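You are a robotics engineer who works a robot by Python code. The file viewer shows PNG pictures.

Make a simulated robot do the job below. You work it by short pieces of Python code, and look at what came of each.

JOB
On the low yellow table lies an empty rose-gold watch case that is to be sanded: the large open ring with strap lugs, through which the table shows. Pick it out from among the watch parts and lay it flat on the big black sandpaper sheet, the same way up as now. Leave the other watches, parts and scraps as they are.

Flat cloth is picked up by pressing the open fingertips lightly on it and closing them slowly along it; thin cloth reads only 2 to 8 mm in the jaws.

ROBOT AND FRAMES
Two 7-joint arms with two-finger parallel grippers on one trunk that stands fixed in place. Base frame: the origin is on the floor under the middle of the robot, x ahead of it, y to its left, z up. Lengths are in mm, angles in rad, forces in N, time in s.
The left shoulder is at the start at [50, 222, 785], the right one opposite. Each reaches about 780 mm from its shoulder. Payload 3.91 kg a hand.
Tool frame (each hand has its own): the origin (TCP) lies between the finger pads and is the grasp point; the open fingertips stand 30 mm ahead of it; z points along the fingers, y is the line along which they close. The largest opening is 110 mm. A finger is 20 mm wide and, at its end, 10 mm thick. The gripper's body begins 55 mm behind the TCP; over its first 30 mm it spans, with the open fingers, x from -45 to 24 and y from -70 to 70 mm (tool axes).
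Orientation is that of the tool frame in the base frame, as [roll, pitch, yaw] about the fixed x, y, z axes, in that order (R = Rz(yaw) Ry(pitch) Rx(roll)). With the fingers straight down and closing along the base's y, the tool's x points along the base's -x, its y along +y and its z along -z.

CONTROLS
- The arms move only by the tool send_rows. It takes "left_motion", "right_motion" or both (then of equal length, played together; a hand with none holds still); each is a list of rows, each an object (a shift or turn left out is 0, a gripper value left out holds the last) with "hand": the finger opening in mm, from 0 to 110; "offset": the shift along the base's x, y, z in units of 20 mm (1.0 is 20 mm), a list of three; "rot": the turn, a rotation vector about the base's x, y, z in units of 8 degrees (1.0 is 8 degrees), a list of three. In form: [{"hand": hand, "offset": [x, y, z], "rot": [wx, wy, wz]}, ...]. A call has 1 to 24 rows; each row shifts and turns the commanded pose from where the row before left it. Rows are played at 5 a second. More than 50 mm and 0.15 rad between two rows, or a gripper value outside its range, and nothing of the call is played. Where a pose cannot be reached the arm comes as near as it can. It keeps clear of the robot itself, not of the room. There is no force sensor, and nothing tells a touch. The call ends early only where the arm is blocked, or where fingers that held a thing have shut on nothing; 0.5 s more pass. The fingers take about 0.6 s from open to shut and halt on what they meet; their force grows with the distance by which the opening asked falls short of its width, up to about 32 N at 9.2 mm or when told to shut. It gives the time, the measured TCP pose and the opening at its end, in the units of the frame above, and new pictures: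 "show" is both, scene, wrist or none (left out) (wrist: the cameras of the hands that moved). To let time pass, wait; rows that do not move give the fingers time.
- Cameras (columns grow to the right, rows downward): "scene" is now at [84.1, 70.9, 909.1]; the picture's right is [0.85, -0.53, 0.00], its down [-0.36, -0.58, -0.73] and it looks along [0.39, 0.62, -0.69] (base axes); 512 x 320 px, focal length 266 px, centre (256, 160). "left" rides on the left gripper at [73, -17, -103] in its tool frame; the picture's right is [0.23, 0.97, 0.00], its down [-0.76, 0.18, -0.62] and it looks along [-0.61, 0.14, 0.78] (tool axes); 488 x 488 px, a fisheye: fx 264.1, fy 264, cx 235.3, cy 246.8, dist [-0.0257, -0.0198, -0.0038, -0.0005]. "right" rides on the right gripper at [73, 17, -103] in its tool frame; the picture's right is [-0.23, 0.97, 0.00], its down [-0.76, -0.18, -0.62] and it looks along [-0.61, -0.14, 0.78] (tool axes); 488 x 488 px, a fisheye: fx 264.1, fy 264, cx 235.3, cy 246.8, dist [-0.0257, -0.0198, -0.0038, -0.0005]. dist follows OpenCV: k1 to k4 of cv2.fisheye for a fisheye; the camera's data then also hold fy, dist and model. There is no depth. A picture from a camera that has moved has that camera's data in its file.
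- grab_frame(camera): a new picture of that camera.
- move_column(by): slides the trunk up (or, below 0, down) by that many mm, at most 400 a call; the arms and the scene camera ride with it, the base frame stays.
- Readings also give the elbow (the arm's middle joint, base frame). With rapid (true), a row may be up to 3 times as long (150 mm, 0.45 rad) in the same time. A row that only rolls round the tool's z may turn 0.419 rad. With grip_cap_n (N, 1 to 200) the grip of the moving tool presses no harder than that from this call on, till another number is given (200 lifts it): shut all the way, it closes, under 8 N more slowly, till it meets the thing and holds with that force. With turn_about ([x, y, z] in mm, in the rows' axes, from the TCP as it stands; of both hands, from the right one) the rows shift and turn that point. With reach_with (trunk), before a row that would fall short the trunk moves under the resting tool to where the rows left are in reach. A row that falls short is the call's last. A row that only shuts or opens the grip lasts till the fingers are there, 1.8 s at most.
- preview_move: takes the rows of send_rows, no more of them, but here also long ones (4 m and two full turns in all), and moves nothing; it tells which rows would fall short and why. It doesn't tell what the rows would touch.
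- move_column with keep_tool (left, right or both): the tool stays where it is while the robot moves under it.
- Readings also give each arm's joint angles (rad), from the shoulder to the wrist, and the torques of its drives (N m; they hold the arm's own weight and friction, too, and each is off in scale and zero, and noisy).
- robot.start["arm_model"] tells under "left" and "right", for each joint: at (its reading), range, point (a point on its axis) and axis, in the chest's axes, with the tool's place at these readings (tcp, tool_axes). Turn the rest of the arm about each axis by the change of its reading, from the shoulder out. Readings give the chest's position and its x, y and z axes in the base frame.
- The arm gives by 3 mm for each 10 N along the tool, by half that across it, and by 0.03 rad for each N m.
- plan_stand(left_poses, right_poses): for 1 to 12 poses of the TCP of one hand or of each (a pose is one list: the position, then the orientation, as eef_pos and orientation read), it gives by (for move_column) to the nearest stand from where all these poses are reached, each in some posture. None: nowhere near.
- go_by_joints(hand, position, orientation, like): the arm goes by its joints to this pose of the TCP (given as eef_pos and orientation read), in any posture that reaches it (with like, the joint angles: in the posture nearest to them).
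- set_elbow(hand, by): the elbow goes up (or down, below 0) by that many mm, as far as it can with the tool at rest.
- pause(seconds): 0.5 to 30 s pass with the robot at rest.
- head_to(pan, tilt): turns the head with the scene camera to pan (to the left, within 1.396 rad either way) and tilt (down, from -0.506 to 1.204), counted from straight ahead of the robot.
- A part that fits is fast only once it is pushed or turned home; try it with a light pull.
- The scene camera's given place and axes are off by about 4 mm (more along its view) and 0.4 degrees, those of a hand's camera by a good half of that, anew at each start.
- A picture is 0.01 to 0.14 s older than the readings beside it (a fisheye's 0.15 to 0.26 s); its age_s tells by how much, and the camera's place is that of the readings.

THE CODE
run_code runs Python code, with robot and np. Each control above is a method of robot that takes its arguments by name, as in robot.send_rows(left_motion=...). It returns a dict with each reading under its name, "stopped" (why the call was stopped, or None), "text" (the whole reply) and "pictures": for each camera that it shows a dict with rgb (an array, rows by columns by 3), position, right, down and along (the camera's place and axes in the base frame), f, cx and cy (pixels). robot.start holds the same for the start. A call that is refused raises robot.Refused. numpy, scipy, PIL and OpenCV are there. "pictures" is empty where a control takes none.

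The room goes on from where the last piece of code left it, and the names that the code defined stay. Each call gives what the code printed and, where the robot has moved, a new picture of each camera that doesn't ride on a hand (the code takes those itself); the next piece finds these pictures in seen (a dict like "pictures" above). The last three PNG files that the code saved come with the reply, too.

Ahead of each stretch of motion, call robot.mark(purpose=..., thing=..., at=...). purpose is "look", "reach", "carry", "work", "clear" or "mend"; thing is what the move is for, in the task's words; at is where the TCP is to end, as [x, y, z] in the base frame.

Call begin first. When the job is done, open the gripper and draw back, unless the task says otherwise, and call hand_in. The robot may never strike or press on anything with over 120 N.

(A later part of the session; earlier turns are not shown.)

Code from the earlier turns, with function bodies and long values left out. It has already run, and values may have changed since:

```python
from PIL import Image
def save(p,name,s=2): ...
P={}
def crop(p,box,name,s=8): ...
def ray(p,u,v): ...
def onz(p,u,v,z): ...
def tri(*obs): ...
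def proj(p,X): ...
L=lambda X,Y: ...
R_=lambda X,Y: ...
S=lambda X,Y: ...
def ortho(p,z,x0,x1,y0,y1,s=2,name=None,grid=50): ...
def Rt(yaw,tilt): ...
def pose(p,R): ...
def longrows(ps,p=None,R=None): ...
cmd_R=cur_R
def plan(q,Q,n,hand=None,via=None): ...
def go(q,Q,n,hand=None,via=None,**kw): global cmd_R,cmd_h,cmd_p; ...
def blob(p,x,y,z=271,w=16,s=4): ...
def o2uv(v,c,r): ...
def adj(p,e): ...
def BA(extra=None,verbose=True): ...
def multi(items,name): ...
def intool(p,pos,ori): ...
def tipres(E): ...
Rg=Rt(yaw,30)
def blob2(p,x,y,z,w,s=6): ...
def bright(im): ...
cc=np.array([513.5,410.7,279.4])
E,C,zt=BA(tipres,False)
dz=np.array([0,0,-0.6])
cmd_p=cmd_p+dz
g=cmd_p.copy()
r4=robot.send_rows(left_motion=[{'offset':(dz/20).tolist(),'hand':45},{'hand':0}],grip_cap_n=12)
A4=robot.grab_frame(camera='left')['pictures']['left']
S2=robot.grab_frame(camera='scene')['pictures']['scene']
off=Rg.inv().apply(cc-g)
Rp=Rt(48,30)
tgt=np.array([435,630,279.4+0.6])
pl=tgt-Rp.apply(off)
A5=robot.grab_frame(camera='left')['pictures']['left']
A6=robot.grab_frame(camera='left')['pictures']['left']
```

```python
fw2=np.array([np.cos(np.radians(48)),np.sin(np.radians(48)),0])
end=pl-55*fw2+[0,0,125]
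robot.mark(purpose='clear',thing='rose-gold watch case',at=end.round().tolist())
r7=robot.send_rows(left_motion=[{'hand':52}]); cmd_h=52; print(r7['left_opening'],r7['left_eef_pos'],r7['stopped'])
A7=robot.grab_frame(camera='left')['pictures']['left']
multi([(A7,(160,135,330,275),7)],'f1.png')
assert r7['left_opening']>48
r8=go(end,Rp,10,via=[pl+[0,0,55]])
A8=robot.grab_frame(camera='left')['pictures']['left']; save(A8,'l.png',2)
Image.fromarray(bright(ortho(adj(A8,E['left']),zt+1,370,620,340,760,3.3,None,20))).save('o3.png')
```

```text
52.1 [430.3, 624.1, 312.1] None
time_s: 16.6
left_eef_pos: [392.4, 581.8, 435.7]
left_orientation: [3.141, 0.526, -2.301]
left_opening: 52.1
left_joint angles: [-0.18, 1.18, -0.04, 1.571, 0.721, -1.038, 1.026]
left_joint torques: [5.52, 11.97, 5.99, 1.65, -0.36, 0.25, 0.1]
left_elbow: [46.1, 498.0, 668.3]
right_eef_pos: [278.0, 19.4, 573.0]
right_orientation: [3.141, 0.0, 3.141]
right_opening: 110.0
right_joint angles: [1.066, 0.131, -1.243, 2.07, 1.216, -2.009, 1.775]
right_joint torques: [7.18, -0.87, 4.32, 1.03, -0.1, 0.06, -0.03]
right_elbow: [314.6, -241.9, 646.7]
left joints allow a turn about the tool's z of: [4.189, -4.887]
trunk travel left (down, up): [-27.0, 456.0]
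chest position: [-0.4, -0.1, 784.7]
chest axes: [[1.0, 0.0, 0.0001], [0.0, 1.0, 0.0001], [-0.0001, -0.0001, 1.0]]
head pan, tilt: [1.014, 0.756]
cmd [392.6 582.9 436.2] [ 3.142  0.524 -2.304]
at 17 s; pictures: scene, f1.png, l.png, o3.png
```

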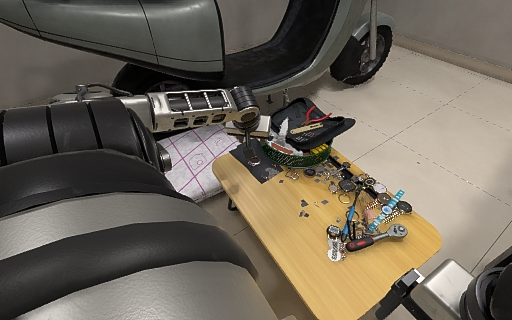

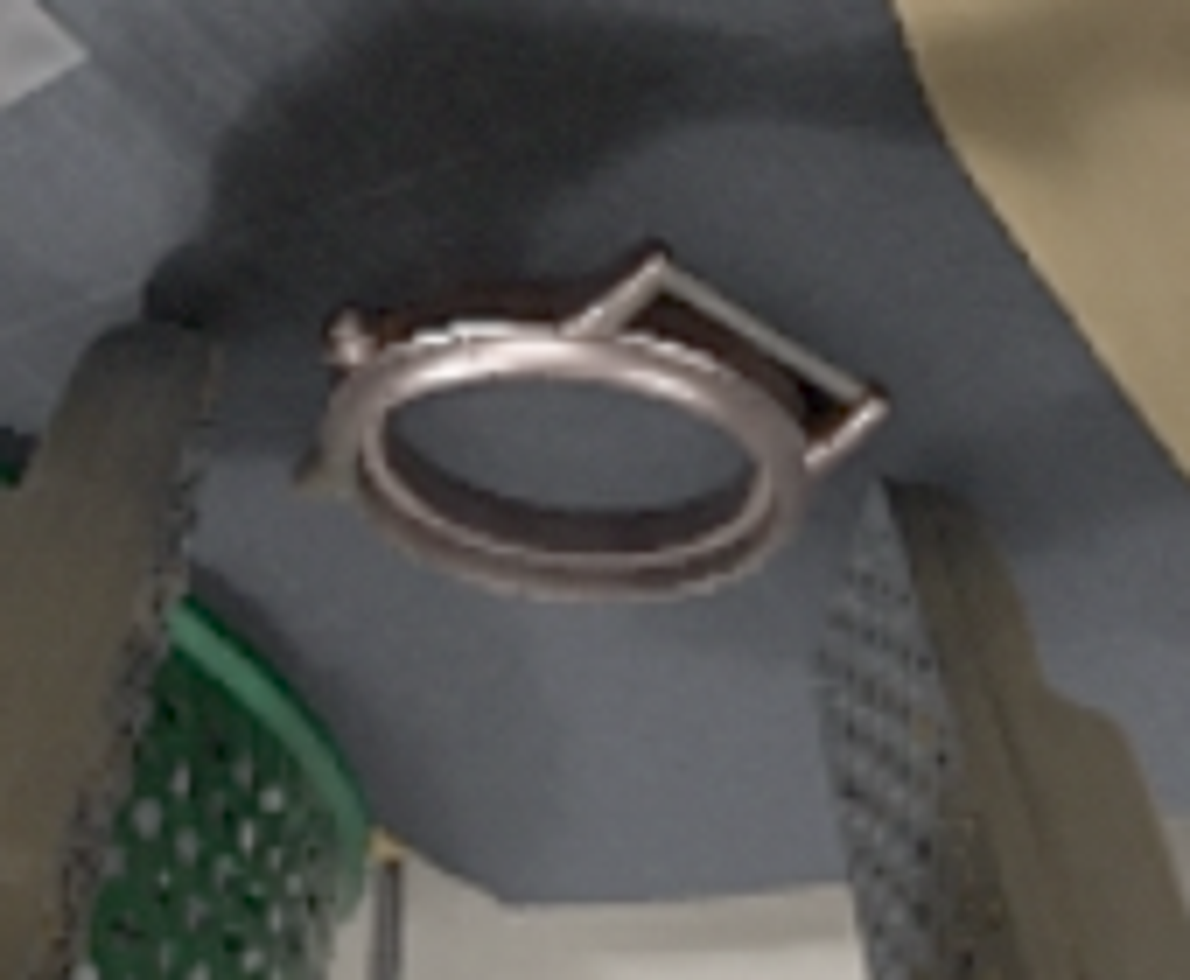

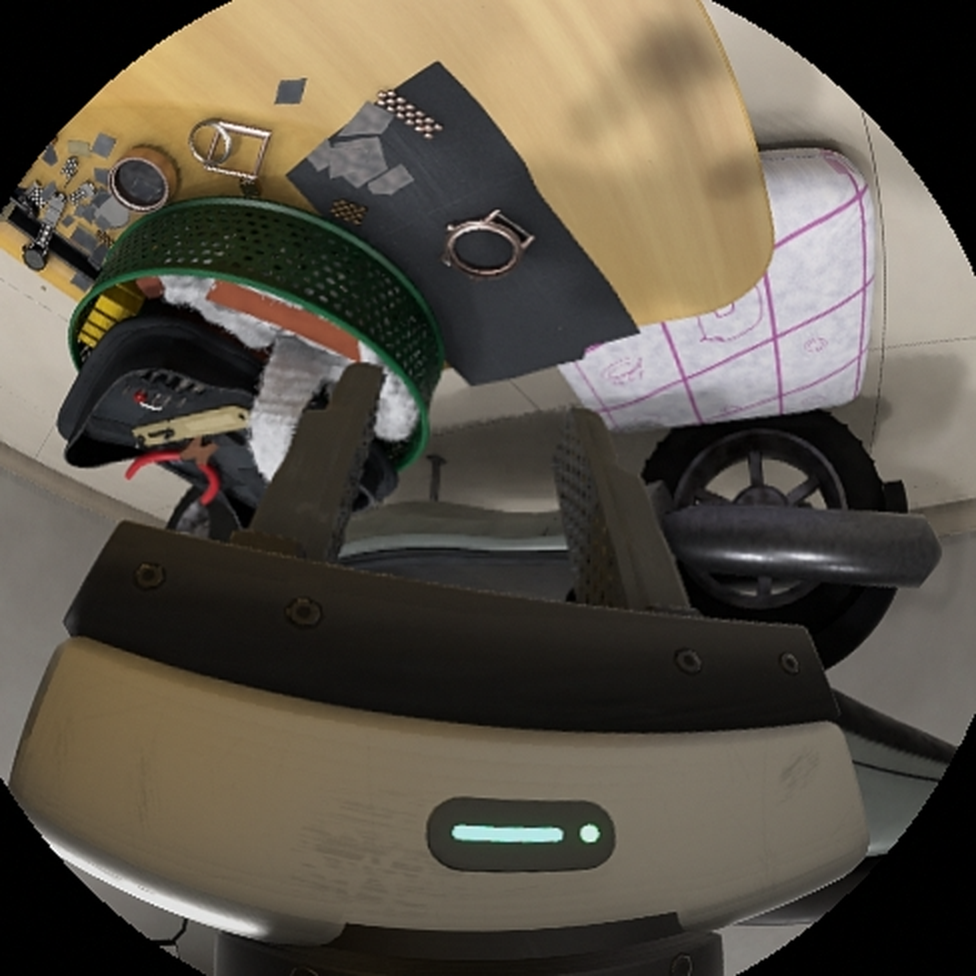

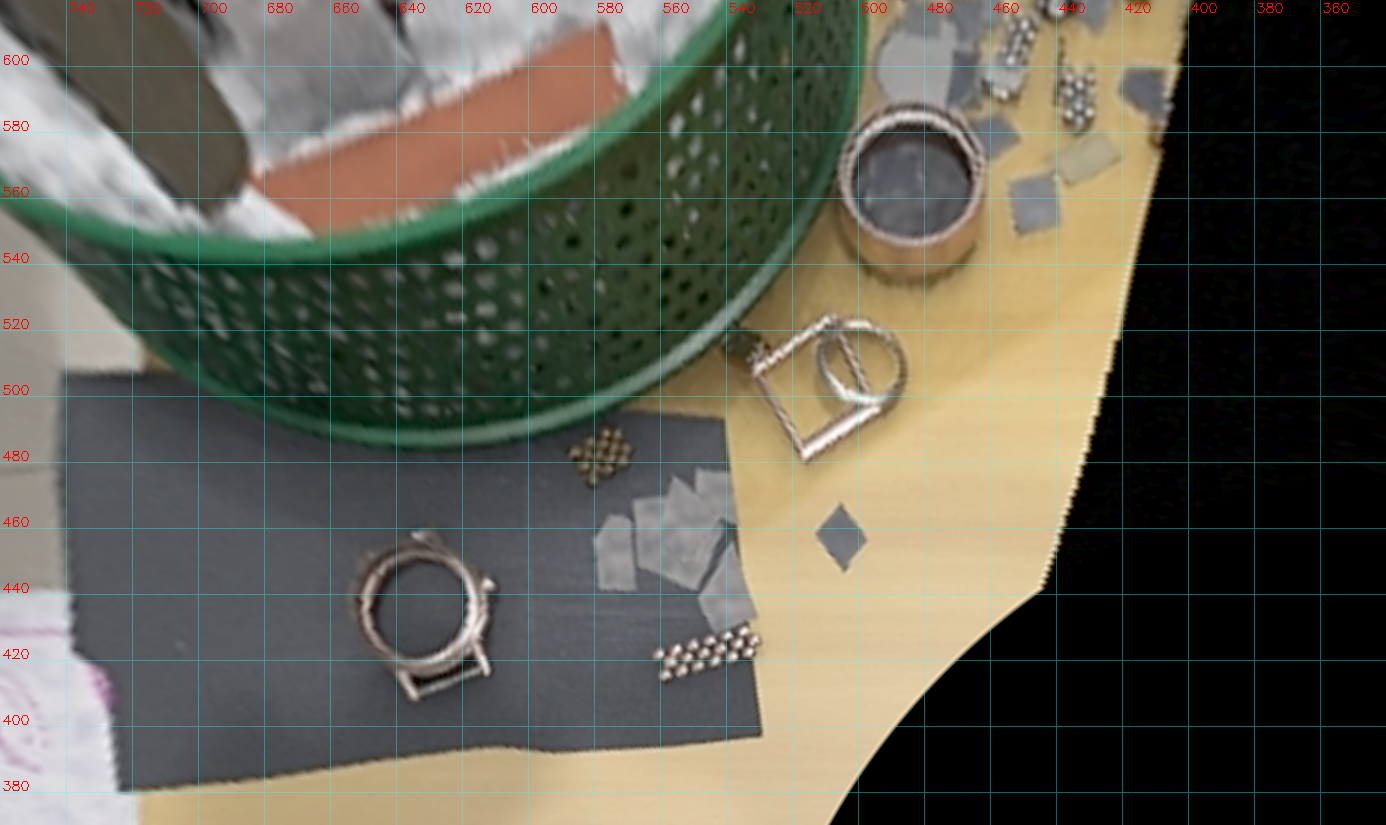

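```python
R9=robot.grab_frame(camera='right')['pictures']['right']; S9=robot.grab_frame(camera='scene')['pictures']['scene']
multi([(P['right'],(350,150,488,290),5),(R9,(350,150,488,290),5)],'f1.png')
multi([(P['scene'],(290,130,430,275),5),(S9,(290,130,430,275),5)],'f2.png')
```

```text
at 17 s; pictures: f1.png, f2.png
```

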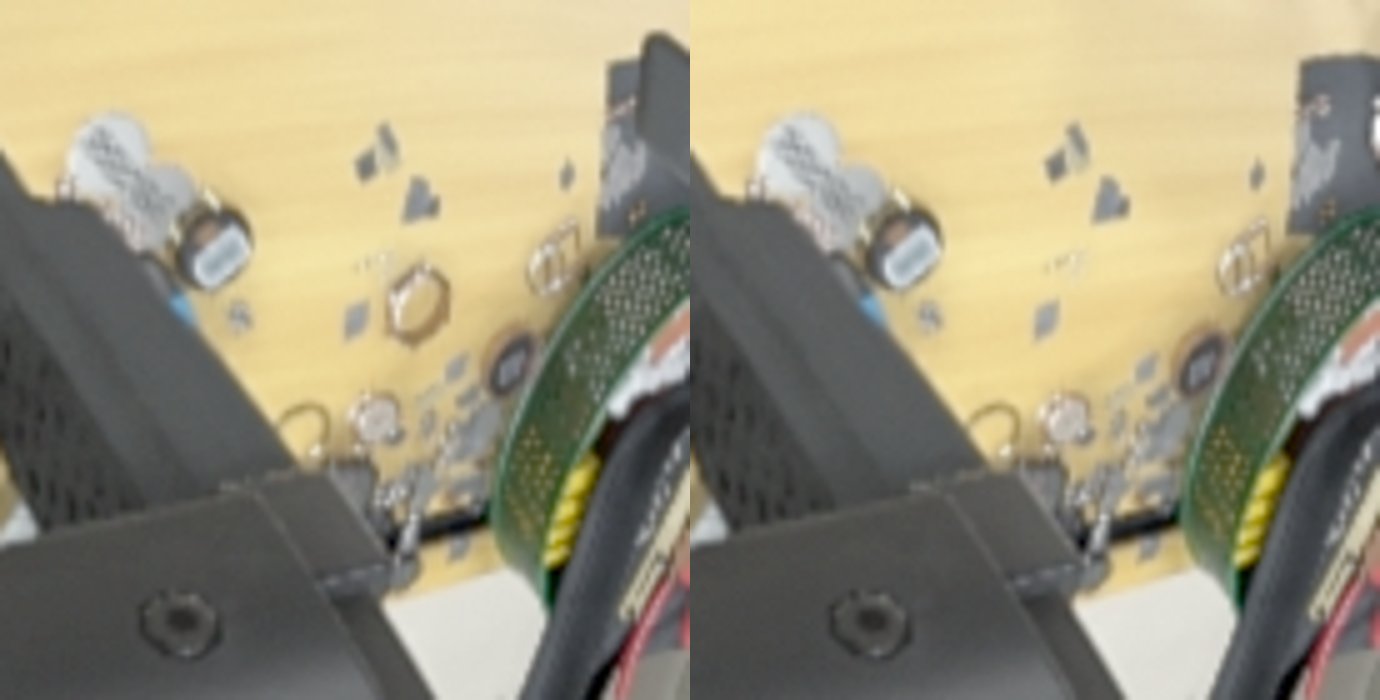

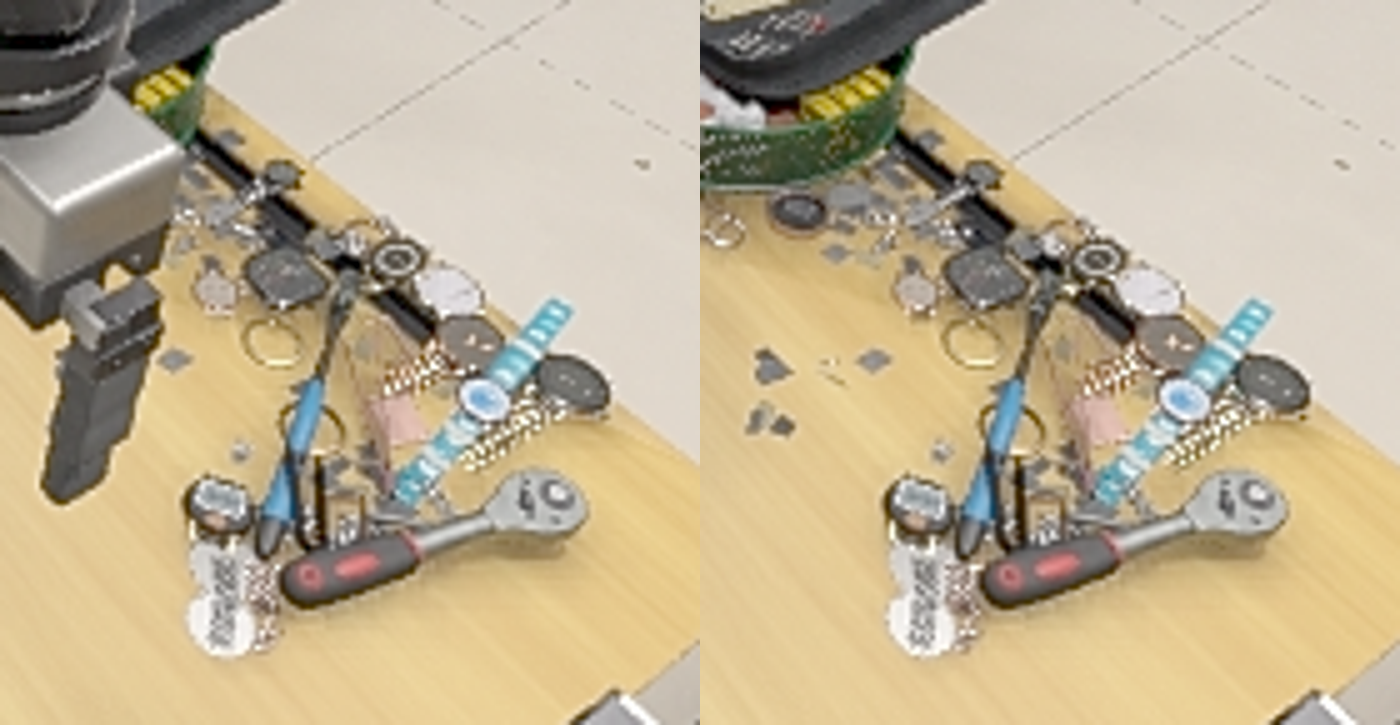

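Request:
hand_in()

```text
Handed in.
```

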